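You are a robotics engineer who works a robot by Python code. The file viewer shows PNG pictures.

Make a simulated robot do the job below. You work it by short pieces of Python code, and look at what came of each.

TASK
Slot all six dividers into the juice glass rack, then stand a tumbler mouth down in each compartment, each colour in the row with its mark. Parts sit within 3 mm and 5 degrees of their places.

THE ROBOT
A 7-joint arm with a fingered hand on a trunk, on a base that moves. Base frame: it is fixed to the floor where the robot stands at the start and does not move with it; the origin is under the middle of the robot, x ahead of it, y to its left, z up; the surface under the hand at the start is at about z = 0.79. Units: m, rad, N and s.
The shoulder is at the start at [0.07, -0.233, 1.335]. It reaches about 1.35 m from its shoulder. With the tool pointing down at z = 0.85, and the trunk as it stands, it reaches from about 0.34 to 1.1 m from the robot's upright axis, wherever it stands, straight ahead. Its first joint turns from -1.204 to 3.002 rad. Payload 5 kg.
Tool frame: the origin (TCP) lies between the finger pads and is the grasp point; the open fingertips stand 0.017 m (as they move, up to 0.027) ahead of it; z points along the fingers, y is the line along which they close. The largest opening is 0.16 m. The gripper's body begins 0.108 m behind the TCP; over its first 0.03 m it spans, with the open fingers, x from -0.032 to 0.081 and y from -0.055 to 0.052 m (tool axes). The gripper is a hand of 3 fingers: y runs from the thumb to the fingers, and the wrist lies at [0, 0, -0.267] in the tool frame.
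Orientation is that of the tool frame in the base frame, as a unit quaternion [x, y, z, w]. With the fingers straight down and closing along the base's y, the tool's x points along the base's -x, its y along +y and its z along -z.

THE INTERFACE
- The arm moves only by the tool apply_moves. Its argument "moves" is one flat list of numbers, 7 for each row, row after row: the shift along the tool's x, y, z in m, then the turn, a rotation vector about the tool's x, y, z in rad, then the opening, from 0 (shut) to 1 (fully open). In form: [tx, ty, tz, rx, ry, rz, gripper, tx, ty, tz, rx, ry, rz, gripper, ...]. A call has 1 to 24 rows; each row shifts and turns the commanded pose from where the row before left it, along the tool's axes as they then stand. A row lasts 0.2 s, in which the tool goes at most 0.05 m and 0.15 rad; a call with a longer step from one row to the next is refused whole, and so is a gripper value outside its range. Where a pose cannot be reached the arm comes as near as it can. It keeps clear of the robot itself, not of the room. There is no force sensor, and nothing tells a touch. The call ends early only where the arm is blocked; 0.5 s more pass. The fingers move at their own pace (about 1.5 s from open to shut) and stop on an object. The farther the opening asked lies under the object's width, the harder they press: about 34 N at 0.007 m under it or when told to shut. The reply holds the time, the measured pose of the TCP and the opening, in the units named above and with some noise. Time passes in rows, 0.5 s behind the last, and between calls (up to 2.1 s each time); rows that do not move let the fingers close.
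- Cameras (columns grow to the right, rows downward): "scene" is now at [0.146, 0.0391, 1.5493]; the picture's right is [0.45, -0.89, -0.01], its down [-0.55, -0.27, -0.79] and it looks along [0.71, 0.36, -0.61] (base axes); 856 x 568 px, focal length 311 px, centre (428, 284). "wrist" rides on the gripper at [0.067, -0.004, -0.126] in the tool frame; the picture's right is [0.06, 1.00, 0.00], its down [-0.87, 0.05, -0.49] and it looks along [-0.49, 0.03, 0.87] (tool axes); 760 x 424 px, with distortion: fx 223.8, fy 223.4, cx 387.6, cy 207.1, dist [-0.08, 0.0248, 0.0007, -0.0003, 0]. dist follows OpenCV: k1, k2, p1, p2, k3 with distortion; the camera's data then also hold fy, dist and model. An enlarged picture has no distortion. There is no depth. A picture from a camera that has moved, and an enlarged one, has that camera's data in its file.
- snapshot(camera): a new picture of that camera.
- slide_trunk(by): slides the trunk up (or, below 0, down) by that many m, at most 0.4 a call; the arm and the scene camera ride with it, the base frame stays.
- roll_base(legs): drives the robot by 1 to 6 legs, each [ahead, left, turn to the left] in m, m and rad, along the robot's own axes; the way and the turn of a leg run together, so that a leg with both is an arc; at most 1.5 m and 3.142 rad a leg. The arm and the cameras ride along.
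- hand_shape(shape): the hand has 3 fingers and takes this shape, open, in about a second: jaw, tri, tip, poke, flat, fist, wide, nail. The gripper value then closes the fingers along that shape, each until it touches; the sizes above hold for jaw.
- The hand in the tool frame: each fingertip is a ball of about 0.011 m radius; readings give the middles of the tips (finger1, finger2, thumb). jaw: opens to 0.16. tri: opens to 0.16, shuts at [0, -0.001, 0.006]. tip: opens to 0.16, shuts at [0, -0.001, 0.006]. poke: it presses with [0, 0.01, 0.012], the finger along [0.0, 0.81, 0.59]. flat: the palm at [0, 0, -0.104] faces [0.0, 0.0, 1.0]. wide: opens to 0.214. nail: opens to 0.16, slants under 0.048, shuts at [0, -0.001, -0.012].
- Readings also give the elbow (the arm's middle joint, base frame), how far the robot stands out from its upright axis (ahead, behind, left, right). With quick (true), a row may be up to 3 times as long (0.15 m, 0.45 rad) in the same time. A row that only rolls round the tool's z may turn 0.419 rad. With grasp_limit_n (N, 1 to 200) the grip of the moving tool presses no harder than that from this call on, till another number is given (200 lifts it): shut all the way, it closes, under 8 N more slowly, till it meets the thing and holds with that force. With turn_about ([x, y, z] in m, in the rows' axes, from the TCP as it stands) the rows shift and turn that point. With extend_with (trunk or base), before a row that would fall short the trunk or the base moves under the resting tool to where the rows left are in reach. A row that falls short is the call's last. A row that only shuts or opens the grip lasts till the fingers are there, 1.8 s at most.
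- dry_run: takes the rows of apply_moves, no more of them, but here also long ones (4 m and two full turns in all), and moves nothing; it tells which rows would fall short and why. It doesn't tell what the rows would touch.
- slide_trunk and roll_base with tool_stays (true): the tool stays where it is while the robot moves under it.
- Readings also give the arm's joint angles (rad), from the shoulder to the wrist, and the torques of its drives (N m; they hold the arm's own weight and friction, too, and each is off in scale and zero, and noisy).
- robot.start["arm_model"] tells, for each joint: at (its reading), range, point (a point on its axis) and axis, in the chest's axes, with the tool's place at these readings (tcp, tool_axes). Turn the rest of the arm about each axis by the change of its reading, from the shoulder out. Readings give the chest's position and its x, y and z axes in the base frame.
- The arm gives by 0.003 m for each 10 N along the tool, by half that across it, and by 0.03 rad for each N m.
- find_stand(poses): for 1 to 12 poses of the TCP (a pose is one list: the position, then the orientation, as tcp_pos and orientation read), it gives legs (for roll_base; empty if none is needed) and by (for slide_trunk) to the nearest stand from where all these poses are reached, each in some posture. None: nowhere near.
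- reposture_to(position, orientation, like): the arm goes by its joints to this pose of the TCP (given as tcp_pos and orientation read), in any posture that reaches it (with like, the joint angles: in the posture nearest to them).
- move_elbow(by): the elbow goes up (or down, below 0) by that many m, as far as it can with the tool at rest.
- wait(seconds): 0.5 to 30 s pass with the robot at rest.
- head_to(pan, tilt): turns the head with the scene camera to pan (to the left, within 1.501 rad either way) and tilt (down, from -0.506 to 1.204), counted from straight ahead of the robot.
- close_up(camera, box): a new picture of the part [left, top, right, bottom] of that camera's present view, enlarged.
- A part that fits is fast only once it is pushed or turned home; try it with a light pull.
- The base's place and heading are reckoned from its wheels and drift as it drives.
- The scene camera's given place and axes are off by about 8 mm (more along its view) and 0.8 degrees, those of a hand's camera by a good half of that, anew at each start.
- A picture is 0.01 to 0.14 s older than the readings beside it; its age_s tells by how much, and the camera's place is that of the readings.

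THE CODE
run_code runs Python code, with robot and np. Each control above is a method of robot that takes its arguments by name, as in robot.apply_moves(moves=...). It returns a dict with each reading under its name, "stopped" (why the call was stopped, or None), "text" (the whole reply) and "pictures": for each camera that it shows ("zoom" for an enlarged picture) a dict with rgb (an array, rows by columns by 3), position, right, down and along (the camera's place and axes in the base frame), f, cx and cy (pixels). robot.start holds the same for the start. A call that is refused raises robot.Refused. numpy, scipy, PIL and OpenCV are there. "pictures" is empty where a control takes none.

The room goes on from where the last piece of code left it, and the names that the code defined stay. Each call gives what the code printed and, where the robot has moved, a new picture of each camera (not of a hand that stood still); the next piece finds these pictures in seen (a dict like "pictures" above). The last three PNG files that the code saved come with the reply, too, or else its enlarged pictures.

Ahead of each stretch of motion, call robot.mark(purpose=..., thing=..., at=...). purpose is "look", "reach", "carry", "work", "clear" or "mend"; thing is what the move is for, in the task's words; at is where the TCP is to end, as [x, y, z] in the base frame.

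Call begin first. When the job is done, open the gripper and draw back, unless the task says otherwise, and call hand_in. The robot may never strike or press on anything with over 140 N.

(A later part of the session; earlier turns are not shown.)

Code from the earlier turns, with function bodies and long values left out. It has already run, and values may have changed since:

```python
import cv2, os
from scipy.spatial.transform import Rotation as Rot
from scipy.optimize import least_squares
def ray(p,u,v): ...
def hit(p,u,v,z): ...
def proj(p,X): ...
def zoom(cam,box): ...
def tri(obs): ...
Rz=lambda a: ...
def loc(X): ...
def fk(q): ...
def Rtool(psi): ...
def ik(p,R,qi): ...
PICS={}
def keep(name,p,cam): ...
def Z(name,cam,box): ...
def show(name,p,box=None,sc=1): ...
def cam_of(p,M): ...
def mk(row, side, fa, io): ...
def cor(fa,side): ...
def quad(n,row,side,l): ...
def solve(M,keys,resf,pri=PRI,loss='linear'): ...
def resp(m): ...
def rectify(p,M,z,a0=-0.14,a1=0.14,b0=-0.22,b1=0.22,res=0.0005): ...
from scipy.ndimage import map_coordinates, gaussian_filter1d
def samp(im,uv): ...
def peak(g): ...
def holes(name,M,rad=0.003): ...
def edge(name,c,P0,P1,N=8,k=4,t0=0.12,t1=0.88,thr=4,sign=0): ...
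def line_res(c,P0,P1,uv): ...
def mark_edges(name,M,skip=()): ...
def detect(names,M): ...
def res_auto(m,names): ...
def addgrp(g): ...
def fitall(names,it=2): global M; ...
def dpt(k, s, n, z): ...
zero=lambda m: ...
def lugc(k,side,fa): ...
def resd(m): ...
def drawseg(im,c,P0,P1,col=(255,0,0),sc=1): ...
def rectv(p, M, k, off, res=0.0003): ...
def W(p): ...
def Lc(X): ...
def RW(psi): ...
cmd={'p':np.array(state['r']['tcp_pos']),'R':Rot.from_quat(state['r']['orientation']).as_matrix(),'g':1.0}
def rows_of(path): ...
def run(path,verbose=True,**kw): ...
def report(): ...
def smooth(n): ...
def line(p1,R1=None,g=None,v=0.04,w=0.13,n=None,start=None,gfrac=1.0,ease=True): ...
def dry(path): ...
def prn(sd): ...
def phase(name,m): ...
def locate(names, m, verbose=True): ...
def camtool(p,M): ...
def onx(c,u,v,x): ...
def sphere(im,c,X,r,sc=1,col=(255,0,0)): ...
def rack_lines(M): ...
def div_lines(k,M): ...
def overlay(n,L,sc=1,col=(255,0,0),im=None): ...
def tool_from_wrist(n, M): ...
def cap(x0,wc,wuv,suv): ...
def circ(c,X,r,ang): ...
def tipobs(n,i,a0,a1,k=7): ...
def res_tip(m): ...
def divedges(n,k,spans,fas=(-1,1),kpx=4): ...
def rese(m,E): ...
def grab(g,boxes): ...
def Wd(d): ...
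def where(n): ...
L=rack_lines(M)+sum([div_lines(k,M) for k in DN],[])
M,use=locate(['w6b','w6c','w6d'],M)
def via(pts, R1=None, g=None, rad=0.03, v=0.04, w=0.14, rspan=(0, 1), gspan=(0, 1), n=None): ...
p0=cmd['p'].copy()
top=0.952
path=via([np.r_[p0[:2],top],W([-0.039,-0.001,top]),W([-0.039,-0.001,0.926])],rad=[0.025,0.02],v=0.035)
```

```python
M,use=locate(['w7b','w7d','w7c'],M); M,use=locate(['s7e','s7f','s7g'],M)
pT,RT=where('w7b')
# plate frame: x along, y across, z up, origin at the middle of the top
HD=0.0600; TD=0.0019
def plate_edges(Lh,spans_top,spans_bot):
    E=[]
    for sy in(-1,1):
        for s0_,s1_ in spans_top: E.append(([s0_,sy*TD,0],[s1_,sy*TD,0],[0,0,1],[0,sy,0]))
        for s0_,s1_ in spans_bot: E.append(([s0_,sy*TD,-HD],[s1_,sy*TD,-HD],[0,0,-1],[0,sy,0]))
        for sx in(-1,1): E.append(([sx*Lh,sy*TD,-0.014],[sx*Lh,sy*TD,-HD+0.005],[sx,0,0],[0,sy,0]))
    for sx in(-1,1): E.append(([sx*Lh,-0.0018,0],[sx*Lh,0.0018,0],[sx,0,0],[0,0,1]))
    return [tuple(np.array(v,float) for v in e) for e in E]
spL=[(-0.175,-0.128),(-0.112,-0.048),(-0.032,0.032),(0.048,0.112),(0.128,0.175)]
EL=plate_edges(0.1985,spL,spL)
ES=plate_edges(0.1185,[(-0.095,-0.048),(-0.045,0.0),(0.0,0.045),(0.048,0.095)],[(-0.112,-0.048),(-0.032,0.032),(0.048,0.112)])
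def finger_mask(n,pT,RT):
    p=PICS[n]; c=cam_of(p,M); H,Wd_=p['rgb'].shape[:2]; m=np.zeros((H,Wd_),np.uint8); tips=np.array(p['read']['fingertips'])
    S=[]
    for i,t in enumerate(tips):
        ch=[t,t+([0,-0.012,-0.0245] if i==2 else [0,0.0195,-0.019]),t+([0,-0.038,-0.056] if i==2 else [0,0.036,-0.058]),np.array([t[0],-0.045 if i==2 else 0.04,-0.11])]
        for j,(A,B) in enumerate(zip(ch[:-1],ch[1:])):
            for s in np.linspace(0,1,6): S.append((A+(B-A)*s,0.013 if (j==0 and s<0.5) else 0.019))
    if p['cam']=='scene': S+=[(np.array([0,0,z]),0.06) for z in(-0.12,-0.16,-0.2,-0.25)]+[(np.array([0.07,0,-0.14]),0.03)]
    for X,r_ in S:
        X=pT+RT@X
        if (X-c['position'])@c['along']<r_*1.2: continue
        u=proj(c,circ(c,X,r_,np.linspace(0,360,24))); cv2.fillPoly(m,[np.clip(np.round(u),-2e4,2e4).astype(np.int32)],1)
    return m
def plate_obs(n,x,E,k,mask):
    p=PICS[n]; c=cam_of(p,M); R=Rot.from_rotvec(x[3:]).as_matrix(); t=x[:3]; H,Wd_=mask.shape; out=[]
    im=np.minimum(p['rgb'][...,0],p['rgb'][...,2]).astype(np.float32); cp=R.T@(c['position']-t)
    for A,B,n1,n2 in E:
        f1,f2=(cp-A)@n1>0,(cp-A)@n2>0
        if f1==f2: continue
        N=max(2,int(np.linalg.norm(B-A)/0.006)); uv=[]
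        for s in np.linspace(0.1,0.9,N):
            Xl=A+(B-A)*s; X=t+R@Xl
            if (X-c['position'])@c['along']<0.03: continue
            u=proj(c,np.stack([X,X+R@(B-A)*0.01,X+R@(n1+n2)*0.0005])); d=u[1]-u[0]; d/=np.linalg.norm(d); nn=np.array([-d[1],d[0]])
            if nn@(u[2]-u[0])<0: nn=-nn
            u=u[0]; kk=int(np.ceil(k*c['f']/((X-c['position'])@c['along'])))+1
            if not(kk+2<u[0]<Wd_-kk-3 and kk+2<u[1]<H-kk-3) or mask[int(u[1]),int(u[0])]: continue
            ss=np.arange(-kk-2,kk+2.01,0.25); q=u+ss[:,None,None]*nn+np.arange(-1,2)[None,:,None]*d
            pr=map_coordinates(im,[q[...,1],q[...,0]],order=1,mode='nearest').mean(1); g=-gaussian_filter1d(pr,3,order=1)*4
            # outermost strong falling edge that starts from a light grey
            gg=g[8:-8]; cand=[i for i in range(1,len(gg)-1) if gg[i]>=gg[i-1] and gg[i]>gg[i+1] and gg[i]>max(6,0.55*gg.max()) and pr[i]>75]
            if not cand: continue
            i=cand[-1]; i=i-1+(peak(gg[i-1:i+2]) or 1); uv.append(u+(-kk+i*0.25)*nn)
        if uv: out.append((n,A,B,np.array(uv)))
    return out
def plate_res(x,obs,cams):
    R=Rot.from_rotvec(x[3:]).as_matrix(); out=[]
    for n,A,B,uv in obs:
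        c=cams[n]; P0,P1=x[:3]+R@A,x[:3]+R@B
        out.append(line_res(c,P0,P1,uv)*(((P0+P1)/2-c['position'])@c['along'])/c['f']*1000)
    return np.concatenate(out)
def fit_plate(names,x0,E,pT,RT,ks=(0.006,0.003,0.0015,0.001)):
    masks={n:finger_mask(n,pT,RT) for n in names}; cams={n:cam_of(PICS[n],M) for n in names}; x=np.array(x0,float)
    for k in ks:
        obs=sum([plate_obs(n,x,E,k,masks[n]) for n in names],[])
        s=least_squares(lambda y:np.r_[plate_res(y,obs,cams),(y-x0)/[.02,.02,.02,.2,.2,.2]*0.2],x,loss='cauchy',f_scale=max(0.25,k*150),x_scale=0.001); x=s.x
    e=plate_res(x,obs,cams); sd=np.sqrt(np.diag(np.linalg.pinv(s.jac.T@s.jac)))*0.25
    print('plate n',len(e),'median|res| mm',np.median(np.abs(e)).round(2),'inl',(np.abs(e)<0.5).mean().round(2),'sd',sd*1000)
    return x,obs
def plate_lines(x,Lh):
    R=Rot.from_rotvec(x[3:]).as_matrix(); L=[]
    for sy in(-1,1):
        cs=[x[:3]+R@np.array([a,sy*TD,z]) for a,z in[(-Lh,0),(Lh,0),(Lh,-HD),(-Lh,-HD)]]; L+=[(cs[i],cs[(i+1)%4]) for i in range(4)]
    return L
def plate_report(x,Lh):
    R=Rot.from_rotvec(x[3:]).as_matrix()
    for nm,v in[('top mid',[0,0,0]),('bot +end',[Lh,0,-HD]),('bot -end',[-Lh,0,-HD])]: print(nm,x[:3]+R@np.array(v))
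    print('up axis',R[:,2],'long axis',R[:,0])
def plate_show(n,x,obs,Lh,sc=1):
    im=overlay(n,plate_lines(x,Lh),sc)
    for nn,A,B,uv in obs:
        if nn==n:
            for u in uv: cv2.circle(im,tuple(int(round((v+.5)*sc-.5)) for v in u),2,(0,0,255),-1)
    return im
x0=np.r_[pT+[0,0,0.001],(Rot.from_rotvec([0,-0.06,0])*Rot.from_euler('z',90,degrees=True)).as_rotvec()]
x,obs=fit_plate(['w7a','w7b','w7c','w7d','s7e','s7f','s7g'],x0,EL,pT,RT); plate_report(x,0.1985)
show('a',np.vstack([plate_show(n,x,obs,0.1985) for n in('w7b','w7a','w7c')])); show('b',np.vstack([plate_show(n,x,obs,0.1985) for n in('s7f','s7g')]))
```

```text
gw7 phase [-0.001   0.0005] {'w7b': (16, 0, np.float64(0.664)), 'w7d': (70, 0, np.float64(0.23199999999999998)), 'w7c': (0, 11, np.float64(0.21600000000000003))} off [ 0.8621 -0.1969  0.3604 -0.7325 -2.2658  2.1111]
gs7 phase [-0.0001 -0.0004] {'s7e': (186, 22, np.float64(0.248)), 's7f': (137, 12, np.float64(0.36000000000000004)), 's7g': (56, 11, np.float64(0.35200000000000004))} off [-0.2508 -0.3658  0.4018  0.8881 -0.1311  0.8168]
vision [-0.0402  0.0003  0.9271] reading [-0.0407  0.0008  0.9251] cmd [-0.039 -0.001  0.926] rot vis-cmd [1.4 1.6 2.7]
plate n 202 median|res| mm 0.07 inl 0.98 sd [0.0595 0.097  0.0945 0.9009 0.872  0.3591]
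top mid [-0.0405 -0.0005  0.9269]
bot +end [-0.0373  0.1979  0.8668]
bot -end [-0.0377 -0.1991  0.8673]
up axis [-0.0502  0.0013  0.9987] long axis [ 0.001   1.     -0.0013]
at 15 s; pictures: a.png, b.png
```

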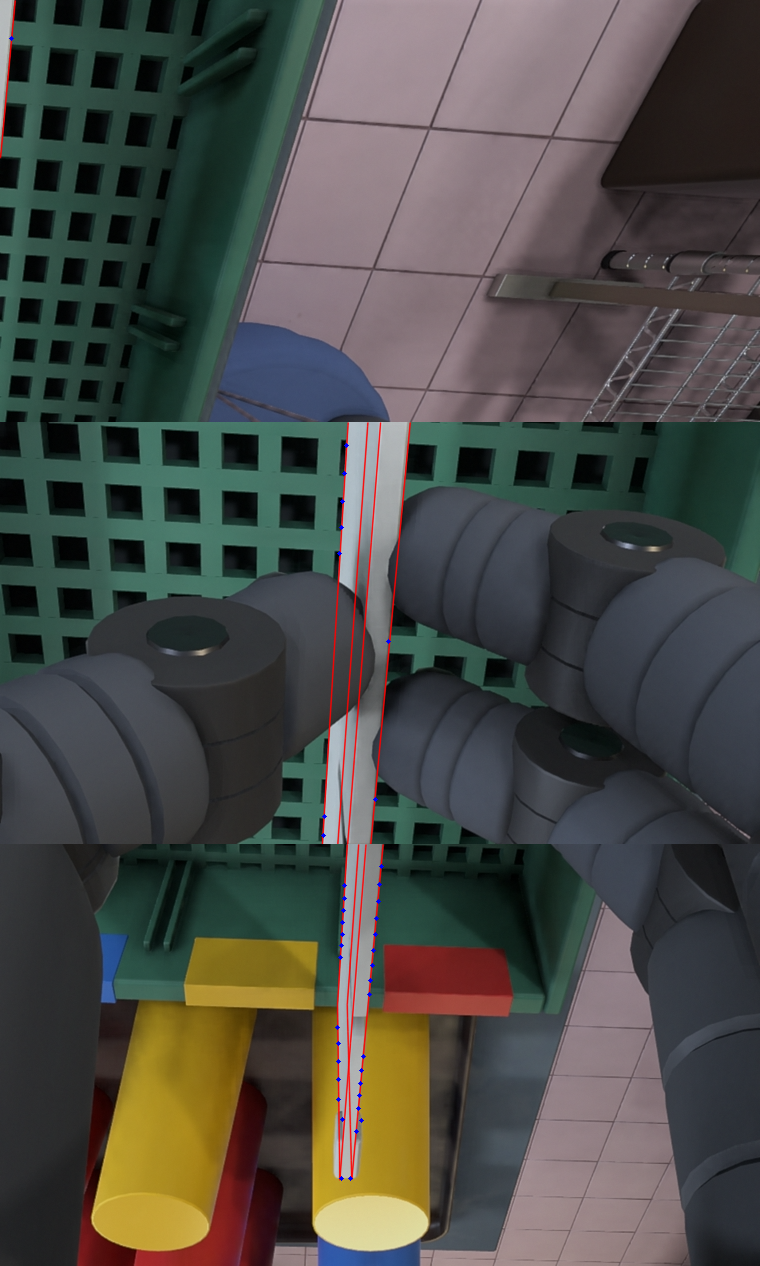

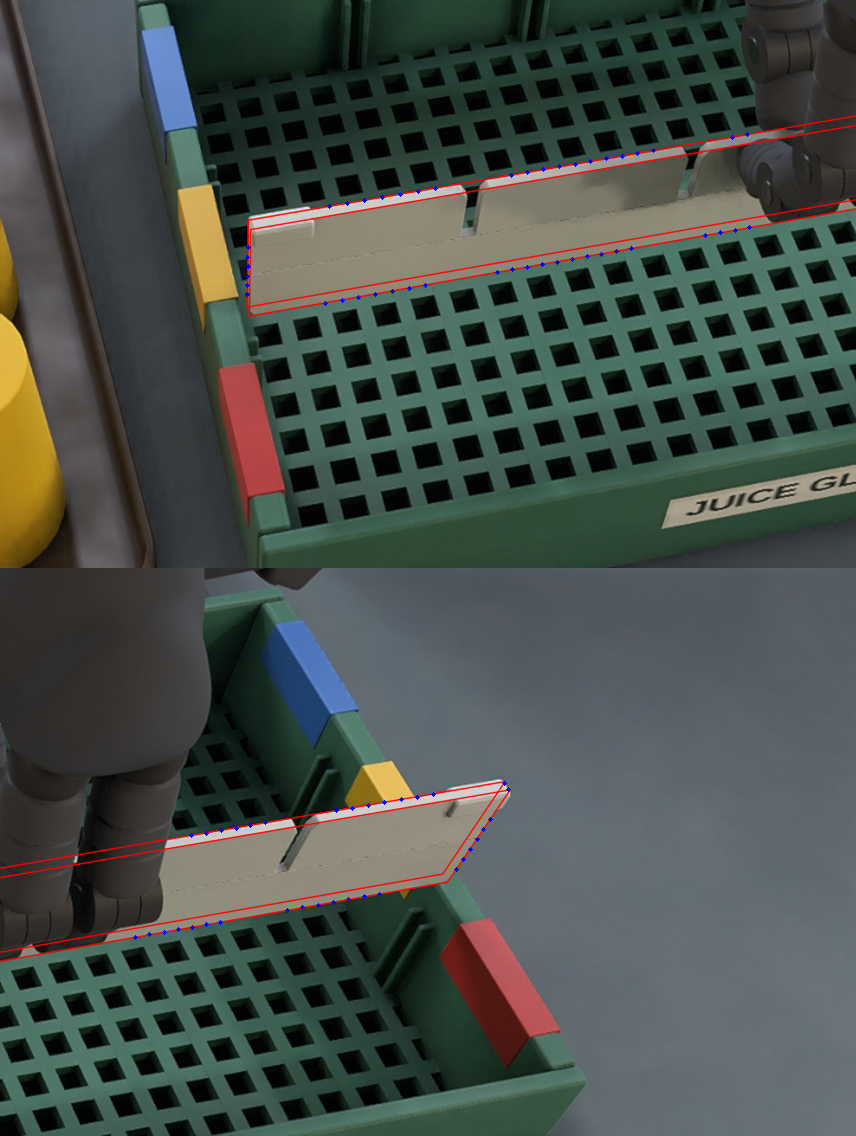

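```python
def correct(x,pT,goal_top,goal_yaw_deg,frac=1.0):
    # commanded pose that takes the held plate from pose x to the goal (rack frame)
    R=Rot.from_rotvec(x[3:]).as_matrix(); Rg=Rz(np.radians(goal_yaw_deg)); dR=Rot.from_rotvec(Rot.from_matrix(Rg@R.T).as_rotvec()*frac).as_matrix()
    pnew=np.array(goal_top)+dR@(pT-x[:3])
    Q=Rz(M['th']); return cmd['p']+Q@(pnew-pT), Q@dR@Q.T@cmd['R']
def look_long(g,side_a,x0):
    global M
    dy=0 if side_a<0 else -27
    ns=grab(g,[('wrist',[330,0,470,165]),('wrist',[150,0,380,160] if side_a<0 else [410,0,640,160]),('wrist',[310,262,470,390]),('scene',[410,255,600,381]),('scene',[410,280+dy,500,360+dy]),('scene',[515,258+dy,605,338+dy])])
    w=[n for n in ns if n[0]=='w']; s=[n for n in ns if n[0]=='s']
    M,_=locate([w[1],w[0],w[2]],M); M,_=locate(s,M)
    pT,RT=where(w[1]); x,obs=fit_plate(ns,x0,EL,pT,RT,ks=(0.004,0.002,0.001)); plate_report(x,0.1985)
    return x,obs,pT,RT,ns
def xgoal(top,yaw): return np.r_[top,0,0,np.radians(yaw)]
goal=[-0.04,0,0.9225]
p1,R1=correct(x,pT,goal,90)
r=run(line(p1,R1,n=3))
x,obs,pT,RT,ns=look_long('8',-1,xgoal(goal,90))
show('a',np.vstack([plate_show(n,x,obs,0.1985) for n in(ns[0],ns[2])])); show('b',np.vstack([plate_show(n,x,obs,0.1985) for n in ns[4:]]))
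```

```text
t 16.0 tcp(rack) [-0.0406 -0.0007  0.922 ] meas-cmd mm [-2.1 -0.2  0.5] rot mrad [ 1.  -1.9  0.5] w 0.0029 
  tips [[0.0146, 0.0094, 0.0056], [-0.0152, 0.0107, 0.0064], [0.0002, -0.011, 0.0048]] 
  q [1.927, 0.955, -2.169, 2.285, -1.225, 0.003, -0.311] tau [28.02, -9.42, 13.96, 0.15, -0.09, 0.15, -0.67] chest [0.0682, 0.2333, 1.3347]
gw8 phase [-0.0022  0.0005] {'w8b': (67, 0, np.float64(0.144)), 'w8a': (70, 0, np.float64(0.256)), 'w8c': (7, 10, np.float64(0.264))} off [ 1.6402 -0.3697  0.1111 -1.3591 -1.6243 -0.4718]
gs8 phase [-0.0002 -0.0004] {'s8d': (182, 23, np.float64(0.22400000000000003)), 's8e': (137, 12, np.float64(0.384)), 's8f': (70, 11, np.float64(0.392))} off [-0.3591 -0.2083  0.3375  0.7587 -0.2871  0.7752]
vision [-0.0401 -0.0002  0.9228] reading [-0.0406 -0.0007  0.922 ] cmd [-0.0385 -0.0005  0.9215] rot vis-cmd [ 1.5 -0.8  1.6]
plate n 241 median|res| mm 0.06 inl 0.98 sd [0.0404 0.0896 0.0616 0.7715 0.7287 0.2783]
top mid [-0.0403 -0.0009  0.9226]
bot +end [-0.0399  0.1976  0.8626]
bot -end [-0.0401 -0.1994  0.8626]
up axis [-0.0047 -0.0002  1.    ] long axis [0.0005 1.     0.0002]
at 16 s; pictures: scene, wrist, a.png, b.png
```

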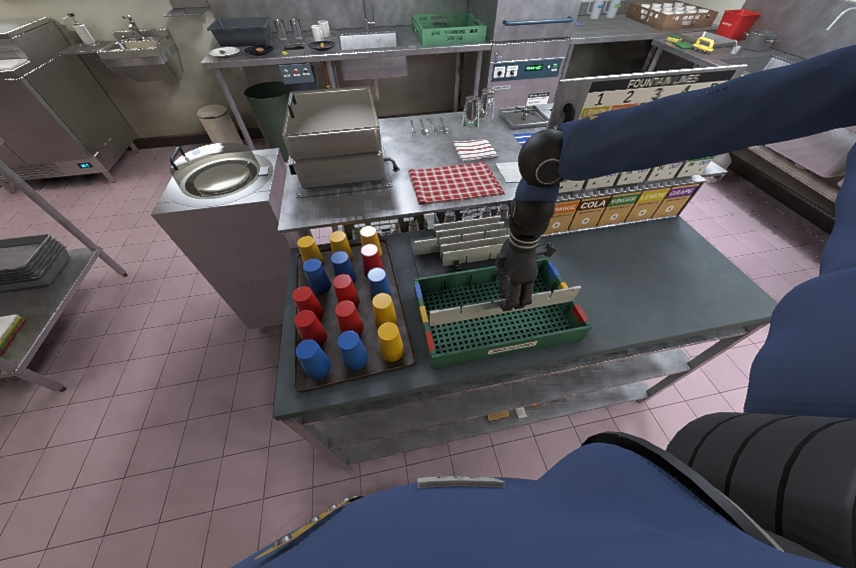

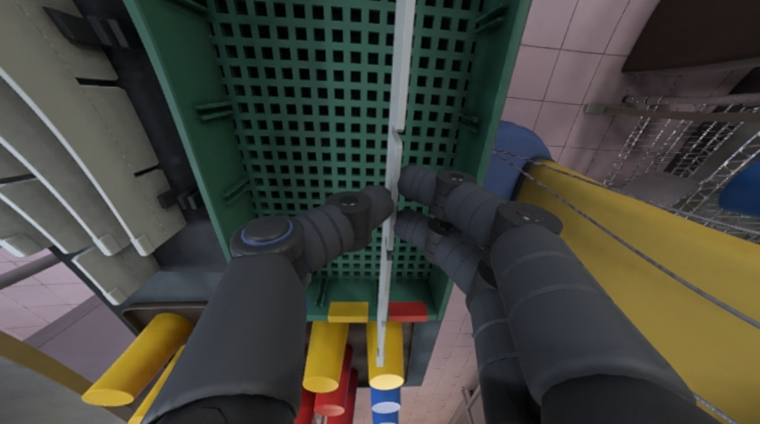

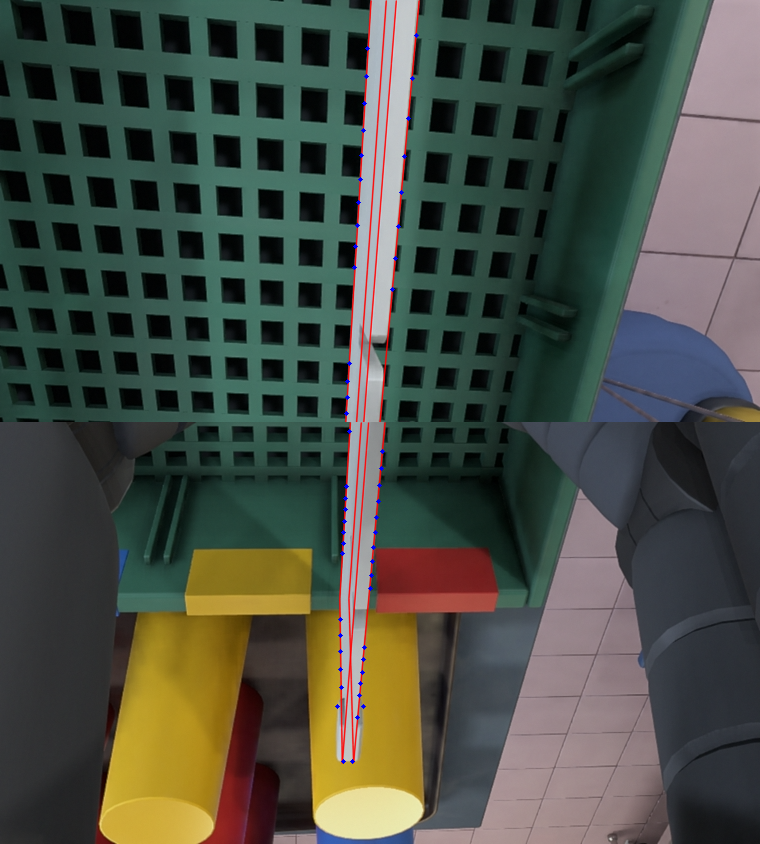

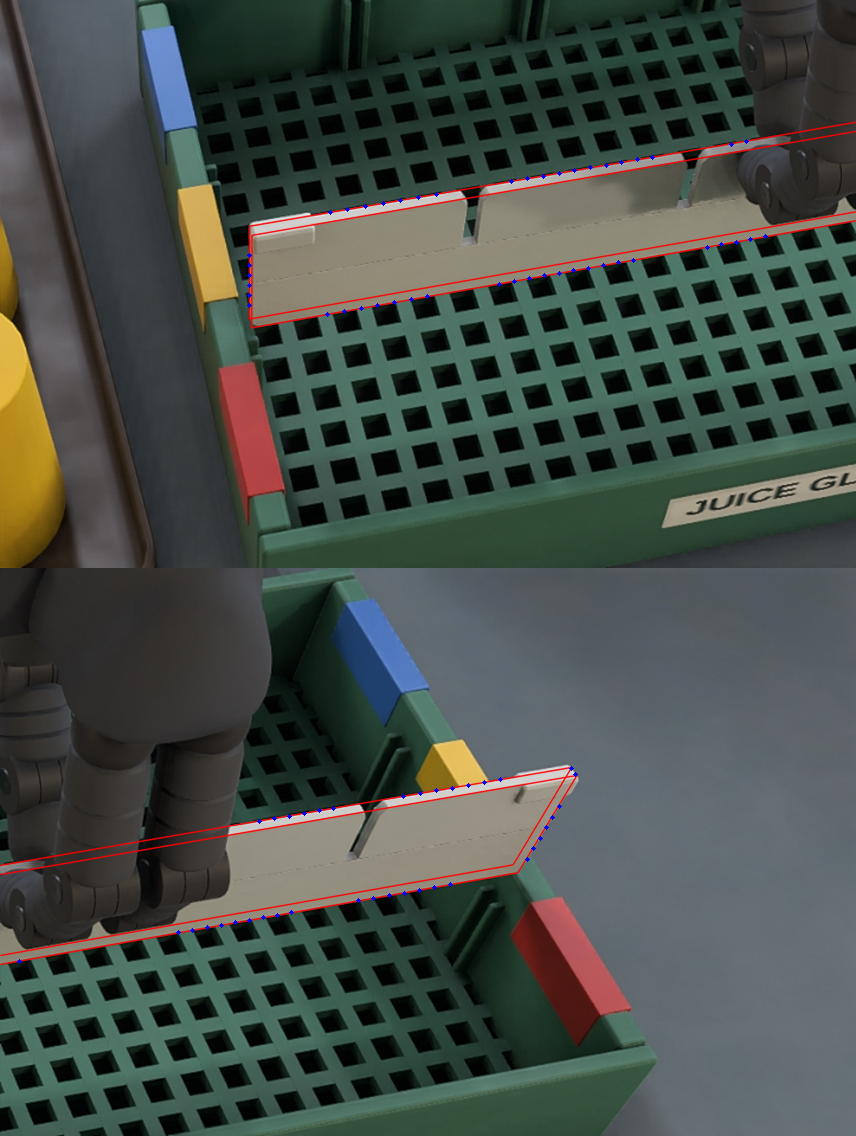

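```python
p1=cmd['p']+Wd([0.0001,0.0009,-0.002]); path=line(p1,n=1); path+=line(p1+[0,0,-0.026],start=path[-1],n=5,ease=False)
r=run(path)
x,obs,pT,RT,ns=look_long('9',-1,xgoal([-0.04,0,0.8946],90))
show('a',np.vstack([plate_show(n,x,obs,0.1985) for n in(ns[0],ns[2])])); show('b',np.vstack([PICS[n]['rgb'] for n in ns[4:]]))
```

```text
t 17.6 tcp(rack) [-0.0404 -0.0005  0.8919] meas-cmd mm [-2.  -0.9 -1.6] rot mrad [1.4 0.9 0.5] w 0.0029 
  tips [[0.0146, 0.0094, 0.0056], [-0.0152, 0.0107, 0.0064], [0.0002, -0.011, 0.0048]] 
  q [1.878, 0.942, -2.19, 2.262, -1.19, -0.044, -0.325] tau [28.0, -8.06, 12.6, 0.19, -0.07, 0.18, -0.69] chest [0.0675, 0.2336, 1.3371]
gw9 phase [-0.0016 -0.0001] {'w9b': (63, 0, np.float64(0.20800000000000002)), 'w9a': (62, 0, np.float64(0.272)), 'w9c': (20, 10, np.float64(0.384))} off [ 1.0847  0.0564 -0.6356 -0.4886 -1.9491  0.3615]
gs9 phase [-0.0001 -0.0004] {'s9d': (164, 26, np.float64(0.27999999999999997)), 's9e': (121, 12, np.float64(0.36000000000000004)), 's9f': (54, 14, np.float64(0.392))} off [-0.5402 -0.4467  0.4784  1.0476 -0.3795  0.8928]
vision [-0.0397  0.0009  0.8928] reading [-0.0404 -0.0005  0.8919] cmd [-0.0384  0.0004  0.8935] rot vis-cmd [0.4 0.3 2. ]
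plate n 230 median|res| mm 0.06 inl 0.97 sd [0.0425 0.1788 0.0662 0.8084 0.7642 0.2814]
top mid [-0.0399 -0.      0.8926]
bot +end [-0.0397  0.1985  0.8326]
bot -end [-0.0396 -0.1985  0.8326]
up axis [-0.0034  0.0001  1.    ] long axis [-0.0001  1.     -0.0001]
at 18 s; pictures: scene, wrist, a.png, b.png
```

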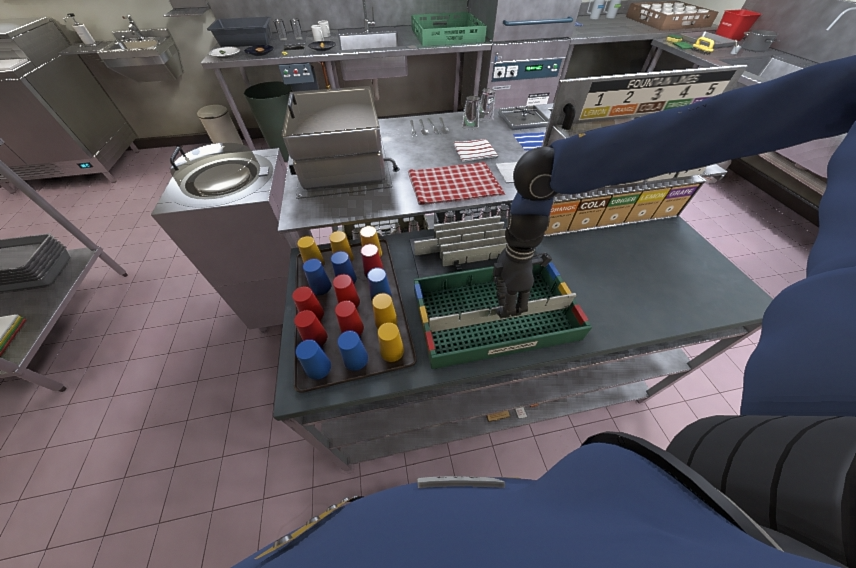

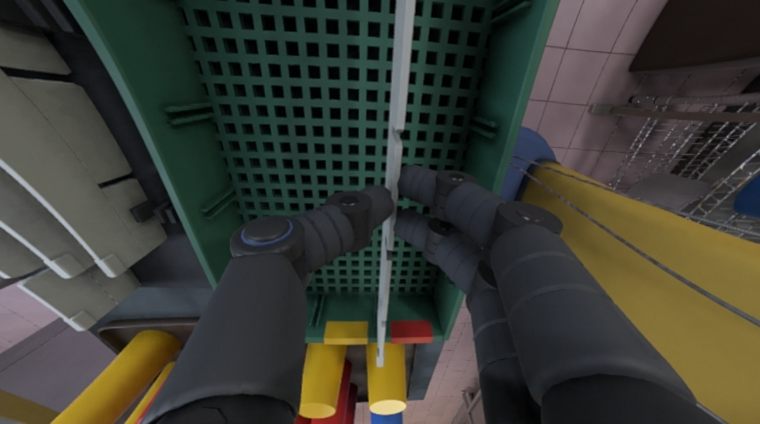

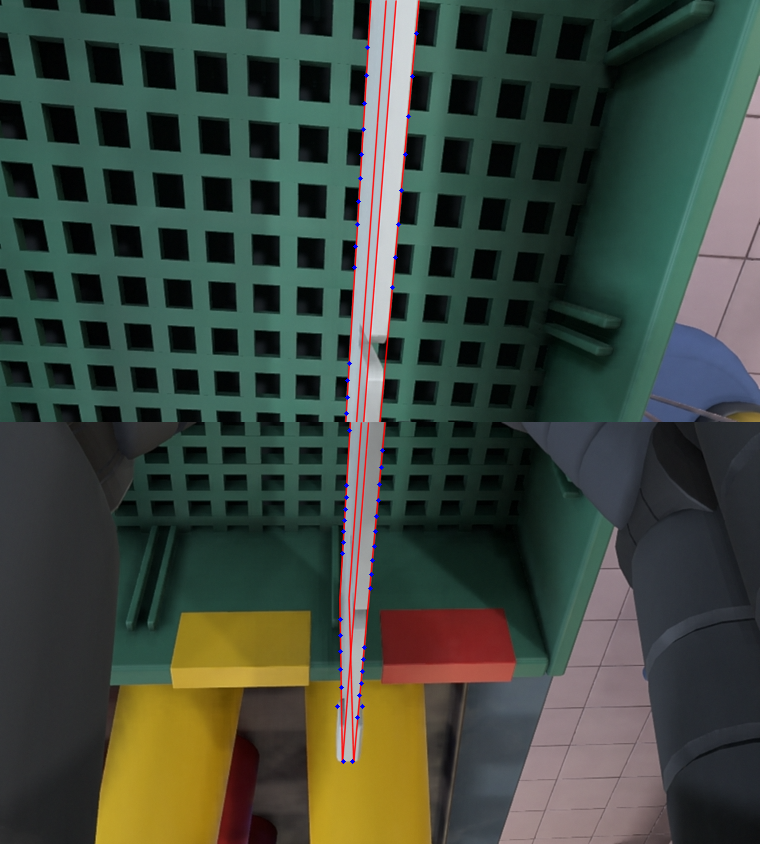

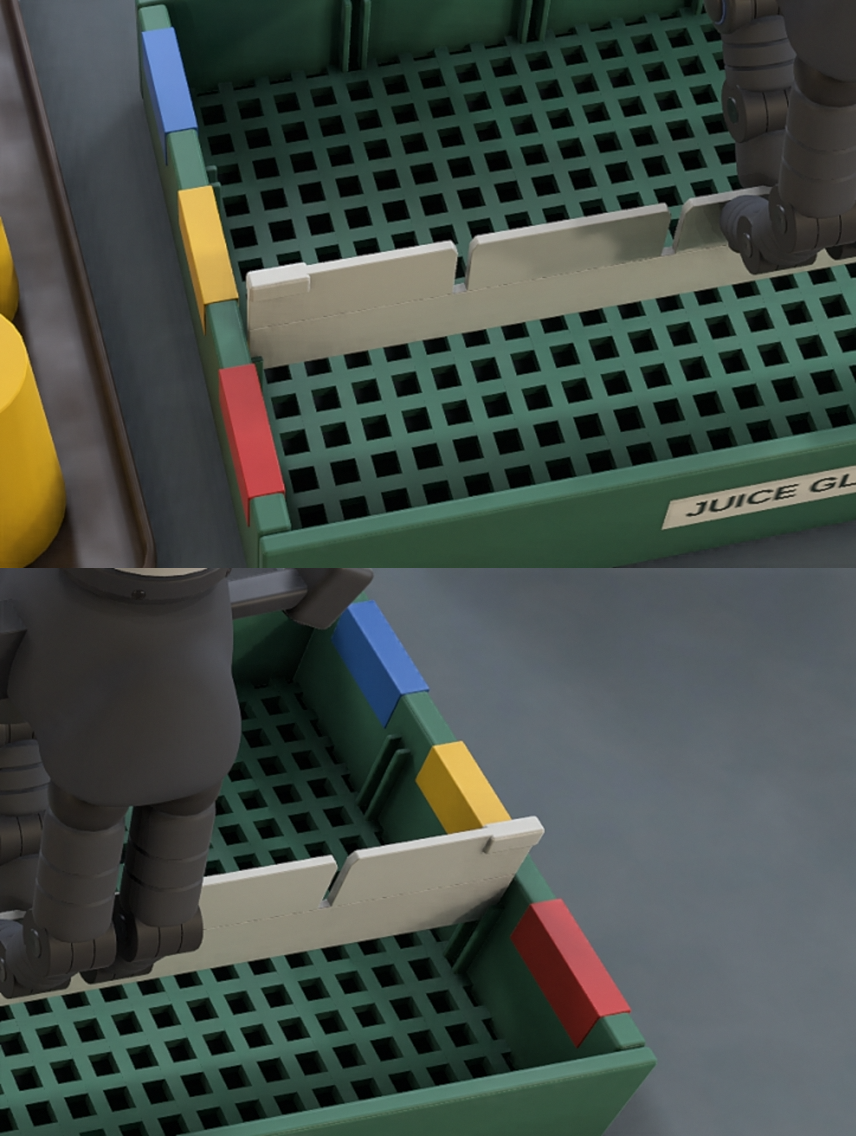

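```python
r=run(line(cmd['p']+[0,0,-0.0355],n=5))
x,obs,pT,RT,ns=look_long('10',-1,xgoal([-0.04,0,0.8592],90))
show('a',np.vstack([plate_show(n,x,obs,0.1985) for n in(ns[0],ns[2])])); show('b',np.vstack([PICS[n]['rgb'] for n in ns[4:]]))
```

```text
t 18.8 tcp(rack) [-0.0397  0.002   0.859 ] meas-cmd mm [-1.3  1.6  1. ] rot mrad [1.4 0.9 0.5] w 0.0029 
  tips [[0.0146, 0.0094, 0.0056], [-0.0152, 0.0107, 0.0064], [0.0002, -0.011, 0.0048]] 
  q [1.834, 0.927, -2.217, 2.238, -1.148, -0.091, -0.34] tau [28.51, -6.75, 13.6, 0.63, -0.08, 0.16, -0.71] chest [0.0674, 0.2327, 1.3348]
gw10 phase [-0.0012  0.0004] {'w10b': (47, 0, np.float64(0.17600000000000002)), 'w10a': (47, 0, np.float64(0.392)), 'w10c': (35, 10, np.float64(0.34400000000000003))} off [ 0.2771 -0.4523  1.1273 -1.9217 -1.4175  1.1592]
gs10 phase [-0.0002 -0.0005] {'s10d': (165, 27, np.float64(0.248)), 's10e': (128, 12, np.float64(0.384)), 's10f': (55, 15, np.float64(0.4))} off [-0.5031 -0.302   0.4457  0.9432 -0.3894  0.9179]
vision [-0.0392  0.0016  0.8601] reading [-0.0397  0.002   0.859 ] cmd [-0.0384  0.0004  0.858 ] rot vis-cmd [-0.  -0.3  1.3]
plate n 194 median|res| mm 0.06 inl 0.98 sd [0.0398 0.1829 0.0677 0.8778 0.7394 0.2859]
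top mid [-0.0394  0.0009  0.8598]
bot +end [-0.0393  0.1994  0.7999]
bot -end [-0.0393 -0.1976  0.7998]
up axis [-0.0024 -0.      1.    ] long axis [-0.0001  1.      0.    ]
at 19 s; pictures: scene, wrist, a.png, b.png
```

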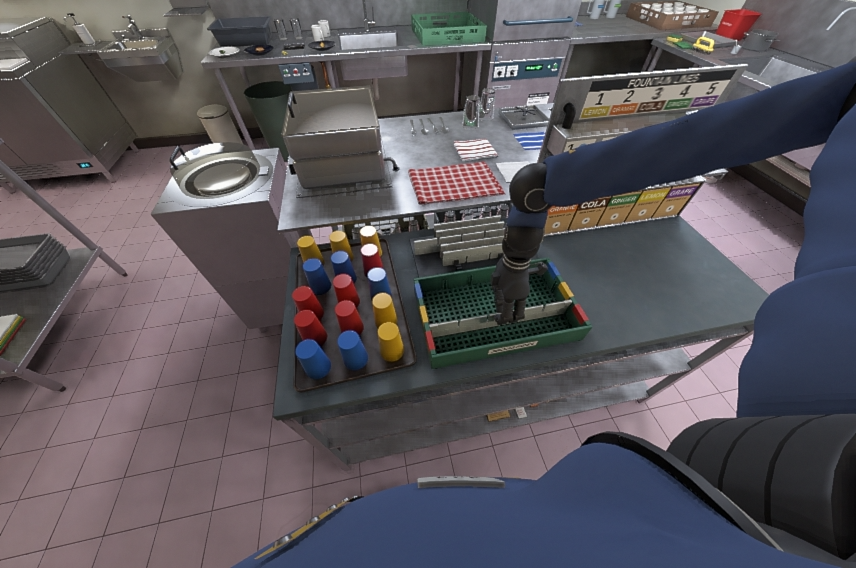

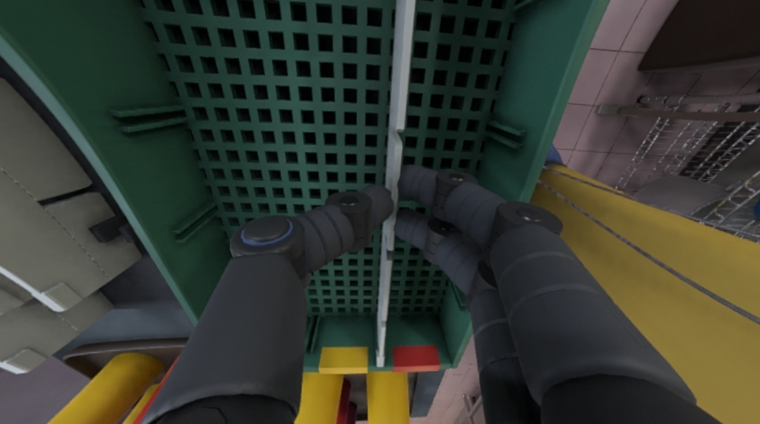

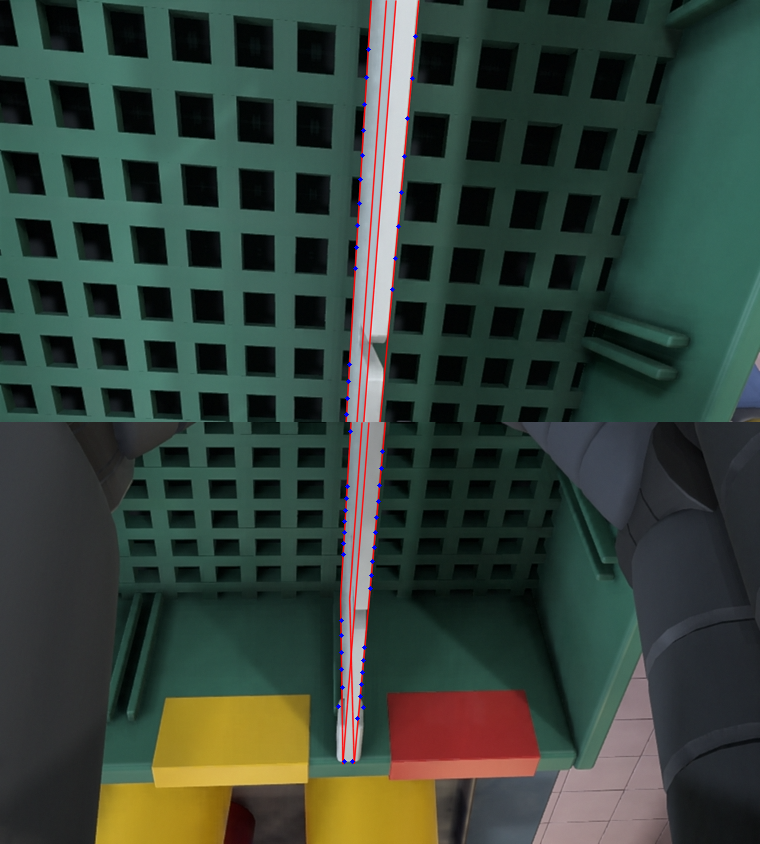

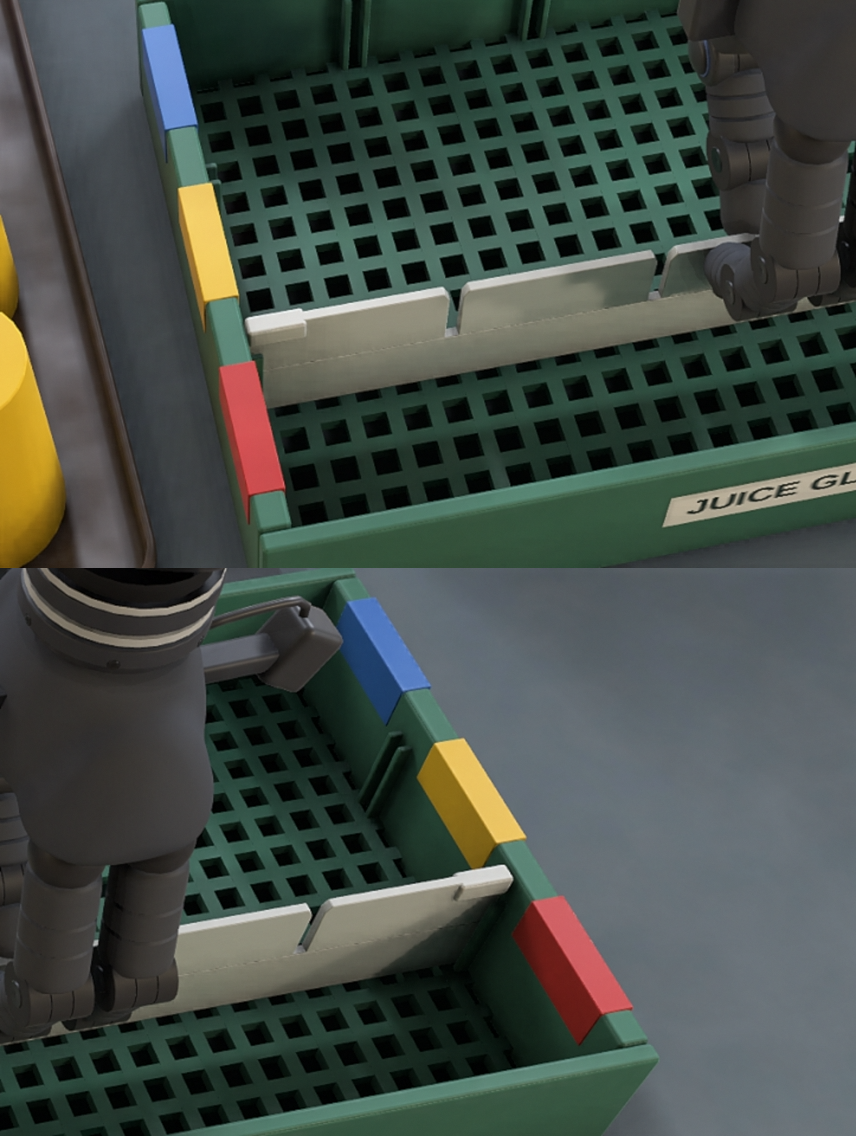

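```python
path=line(cmd['p']+Wd([-0.0004,-0.0009,-0.0005]),n=1); path+=line(path[-1][0]+[0,0,-0.0035],start=path[-1],n=2)
r=run(path)
x,obs,pT,RT,ns=look_long('11',-1,xgoal([-0.04,0,0.8592],90))
```

```text
t 19.6 tcp(rack) [-0.0384 -0.0001  0.8575] meas-cmd mm [0.4 0.4 3.5] rot mrad [-0.2 -0.3  1.7] w 0.0036 
  tips [[0.0156, 0.011, 0.0048], [-0.0145, 0.0107, 0.0047], [0.0002, -0.011, 0.0048]] 
  q [1.778, 0.949, -2.15, 2.231, -1.189, -0.105, -0.354] tau [25.12, -4.8, 11.9, -0.05, -0.36, -0.09, -0.76] chest [0.0674, 0.2339, 1.3369]
gw11 phase [0.0003 0.0012] {'w11b': (47, 0, np.float64(0.20800000000000002)), 'w11a': (47, 0, np.float64(0.296)), 'w11c': (36, 10, np.float64(0.34400000000000003))} off [-1.3293 -1.2221  0.2253 -1.1835 -3.4889  1.0258]
gs11 phase [-0.0003 -0.0003] {'s11d': (174, 27, np.float64(0.288)), 's11e': (128, 12, np.float64(0.376)), 's11f': (51, 15, np.float64(0.384))} off [-0.5059 -0.7695  0.4612  1.219  -0.4884  0.9824]
vision [-0.039   0.0002  0.8586] reading [-0.0384 -0.0001  0.8575] cmd [-0.0388 -0.0005  0.854 ] rot vis-cmd [ 0.9 -1.2  2.6]
plate n 190 median|res| mm 0.06 inl 0.98 sd [0.0424 0.1875 0.0713 0.9026 0.7611 0.2841]
top mid [-0.0394 -0.0004  0.859 ]
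bot +end [-0.0395  0.198   0.799 ]
bot -end [-0.0395 -0.199   0.7991]
up axis [0.0017 0.0002 1.    ] long axis [ 0.      1.     -0.0002]
at 20 s; pictures: scene, wrist, 096_zoom.png, 097_zoom.png, 098_zoom.png
```

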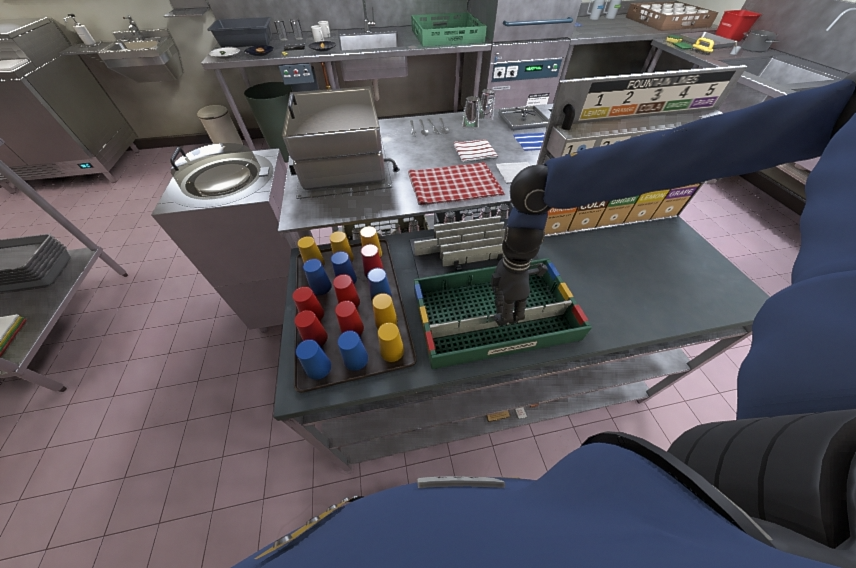

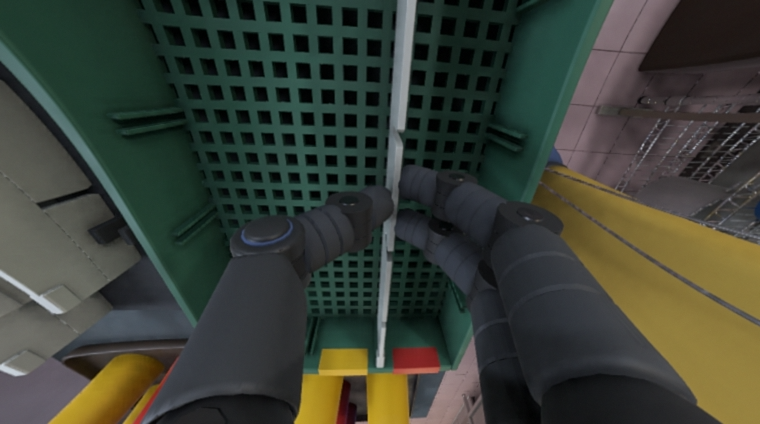

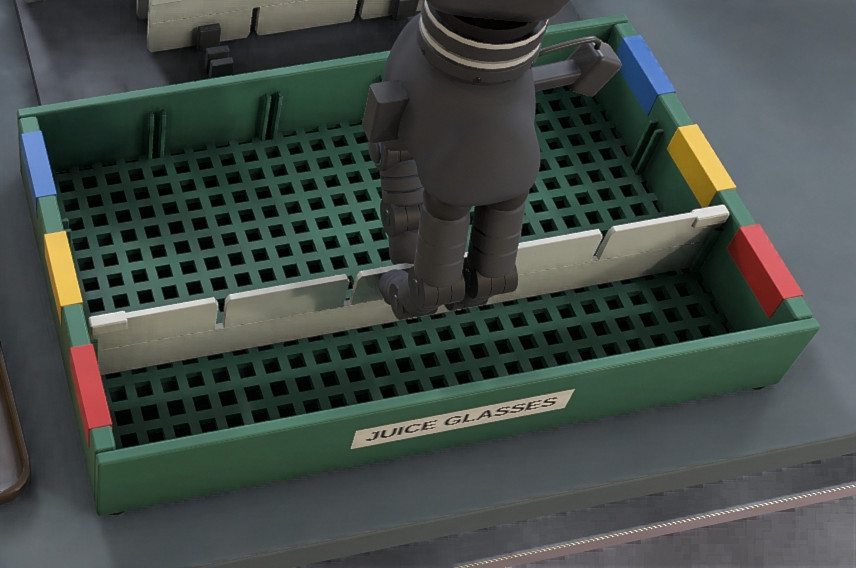

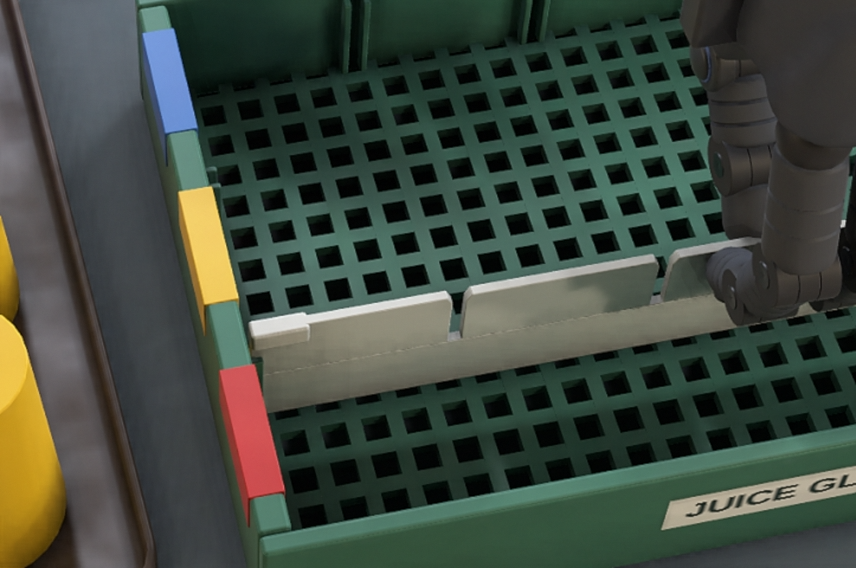

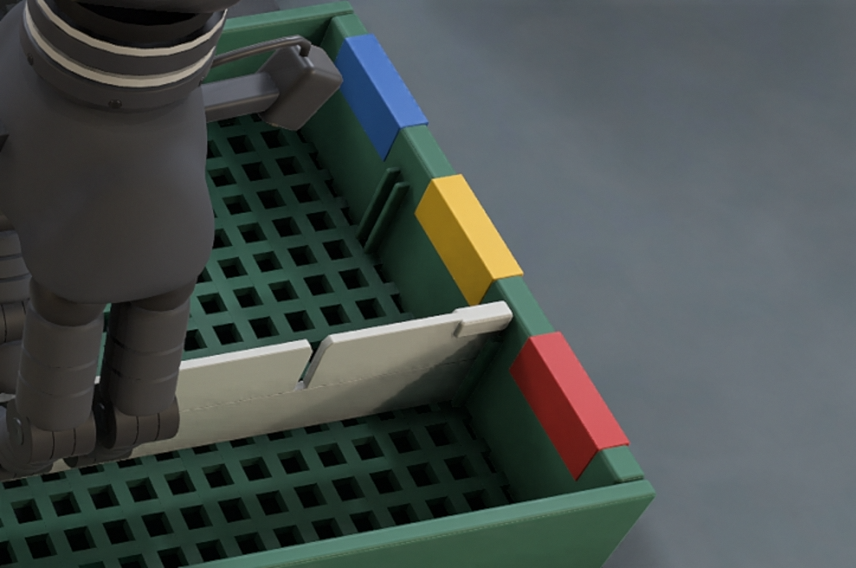

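```python
robot.mark(purpose='work',thing='first long divider (light pull to check the fit)',at=[float(v) for v in cmd['p']+[0,0,0.007]])
r=run(line(cmd['p']+[0,0,0.007],n=2))
x,obs,pT,RT,ns=look_long('12',-1,xgoal([-0.04,0,0.860],90))
show('a',PICS[ns[5]])
```

```text
t 20.4 tcp(rack) [-0.0397  0.0001  0.8617] meas-cmd mm [-0.9  0.6  0.7] rot mrad [-0.2 -0.3  1.7] w 0.0034 
  tips [[0.0148, 0.0107, 0.0066], [-0.0145, 0.0107, 0.0047], [0.0002, -0.011, 0.0048]] 
  q [1.784, 0.951, -2.147, 2.236, -1.196, -0.099, -0.349] tau [28.02, -6.42, 13.13, 1.0, -0.39, 0.22, -0.65] chest [0.068, 0.2343, 1.3369]
gw12 phase [-0.0009 -0.0002] {'w12b': (48, 0, np.float64(0.18400000000000002)), 'w12a': (48, 0, np.float64(0.45599999999999996)), 'w12c': (35, 10, np.float64(0.328))} off [ 0.5644  0.4946 -0.905  -2.2576 -2.3768  0.1337]
gs12 phase [-0.0002 -0.0004] {'s12d': (175, 27, np.float64(0.30400000000000005)), 's12e': (133, 12, np.float64(0.376)), 's12f': (50, 15, np.float64(0.384))} off [-0.5186 -0.5654  0.4828  1.0904 -0.3756  0.9948]
vision [-0.0393  0.      0.8626] reading [-0.0397  0.0001  0.8617] cmd [-0.0388 -0.0005  0.861 ] rot vis-cmd [ 0.4 -1.5  1.7]
plate n 197 median|res| mm 0.06 inl 0.99 sd [0.0418 0.184  0.0688 0.8631 0.7468 0.2812]
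top mid [-0.0398 -0.0006  0.8623]
bot +end [-0.0394  0.1979  0.8023]
bot -end [-0.0394 -0.1991  0.8023]
up axis [-0.0061 -0.0001  1.    ] long axis [-0.0001  1.      0.0001]
at 20 s; pictures: scene, wrist, a.png
```

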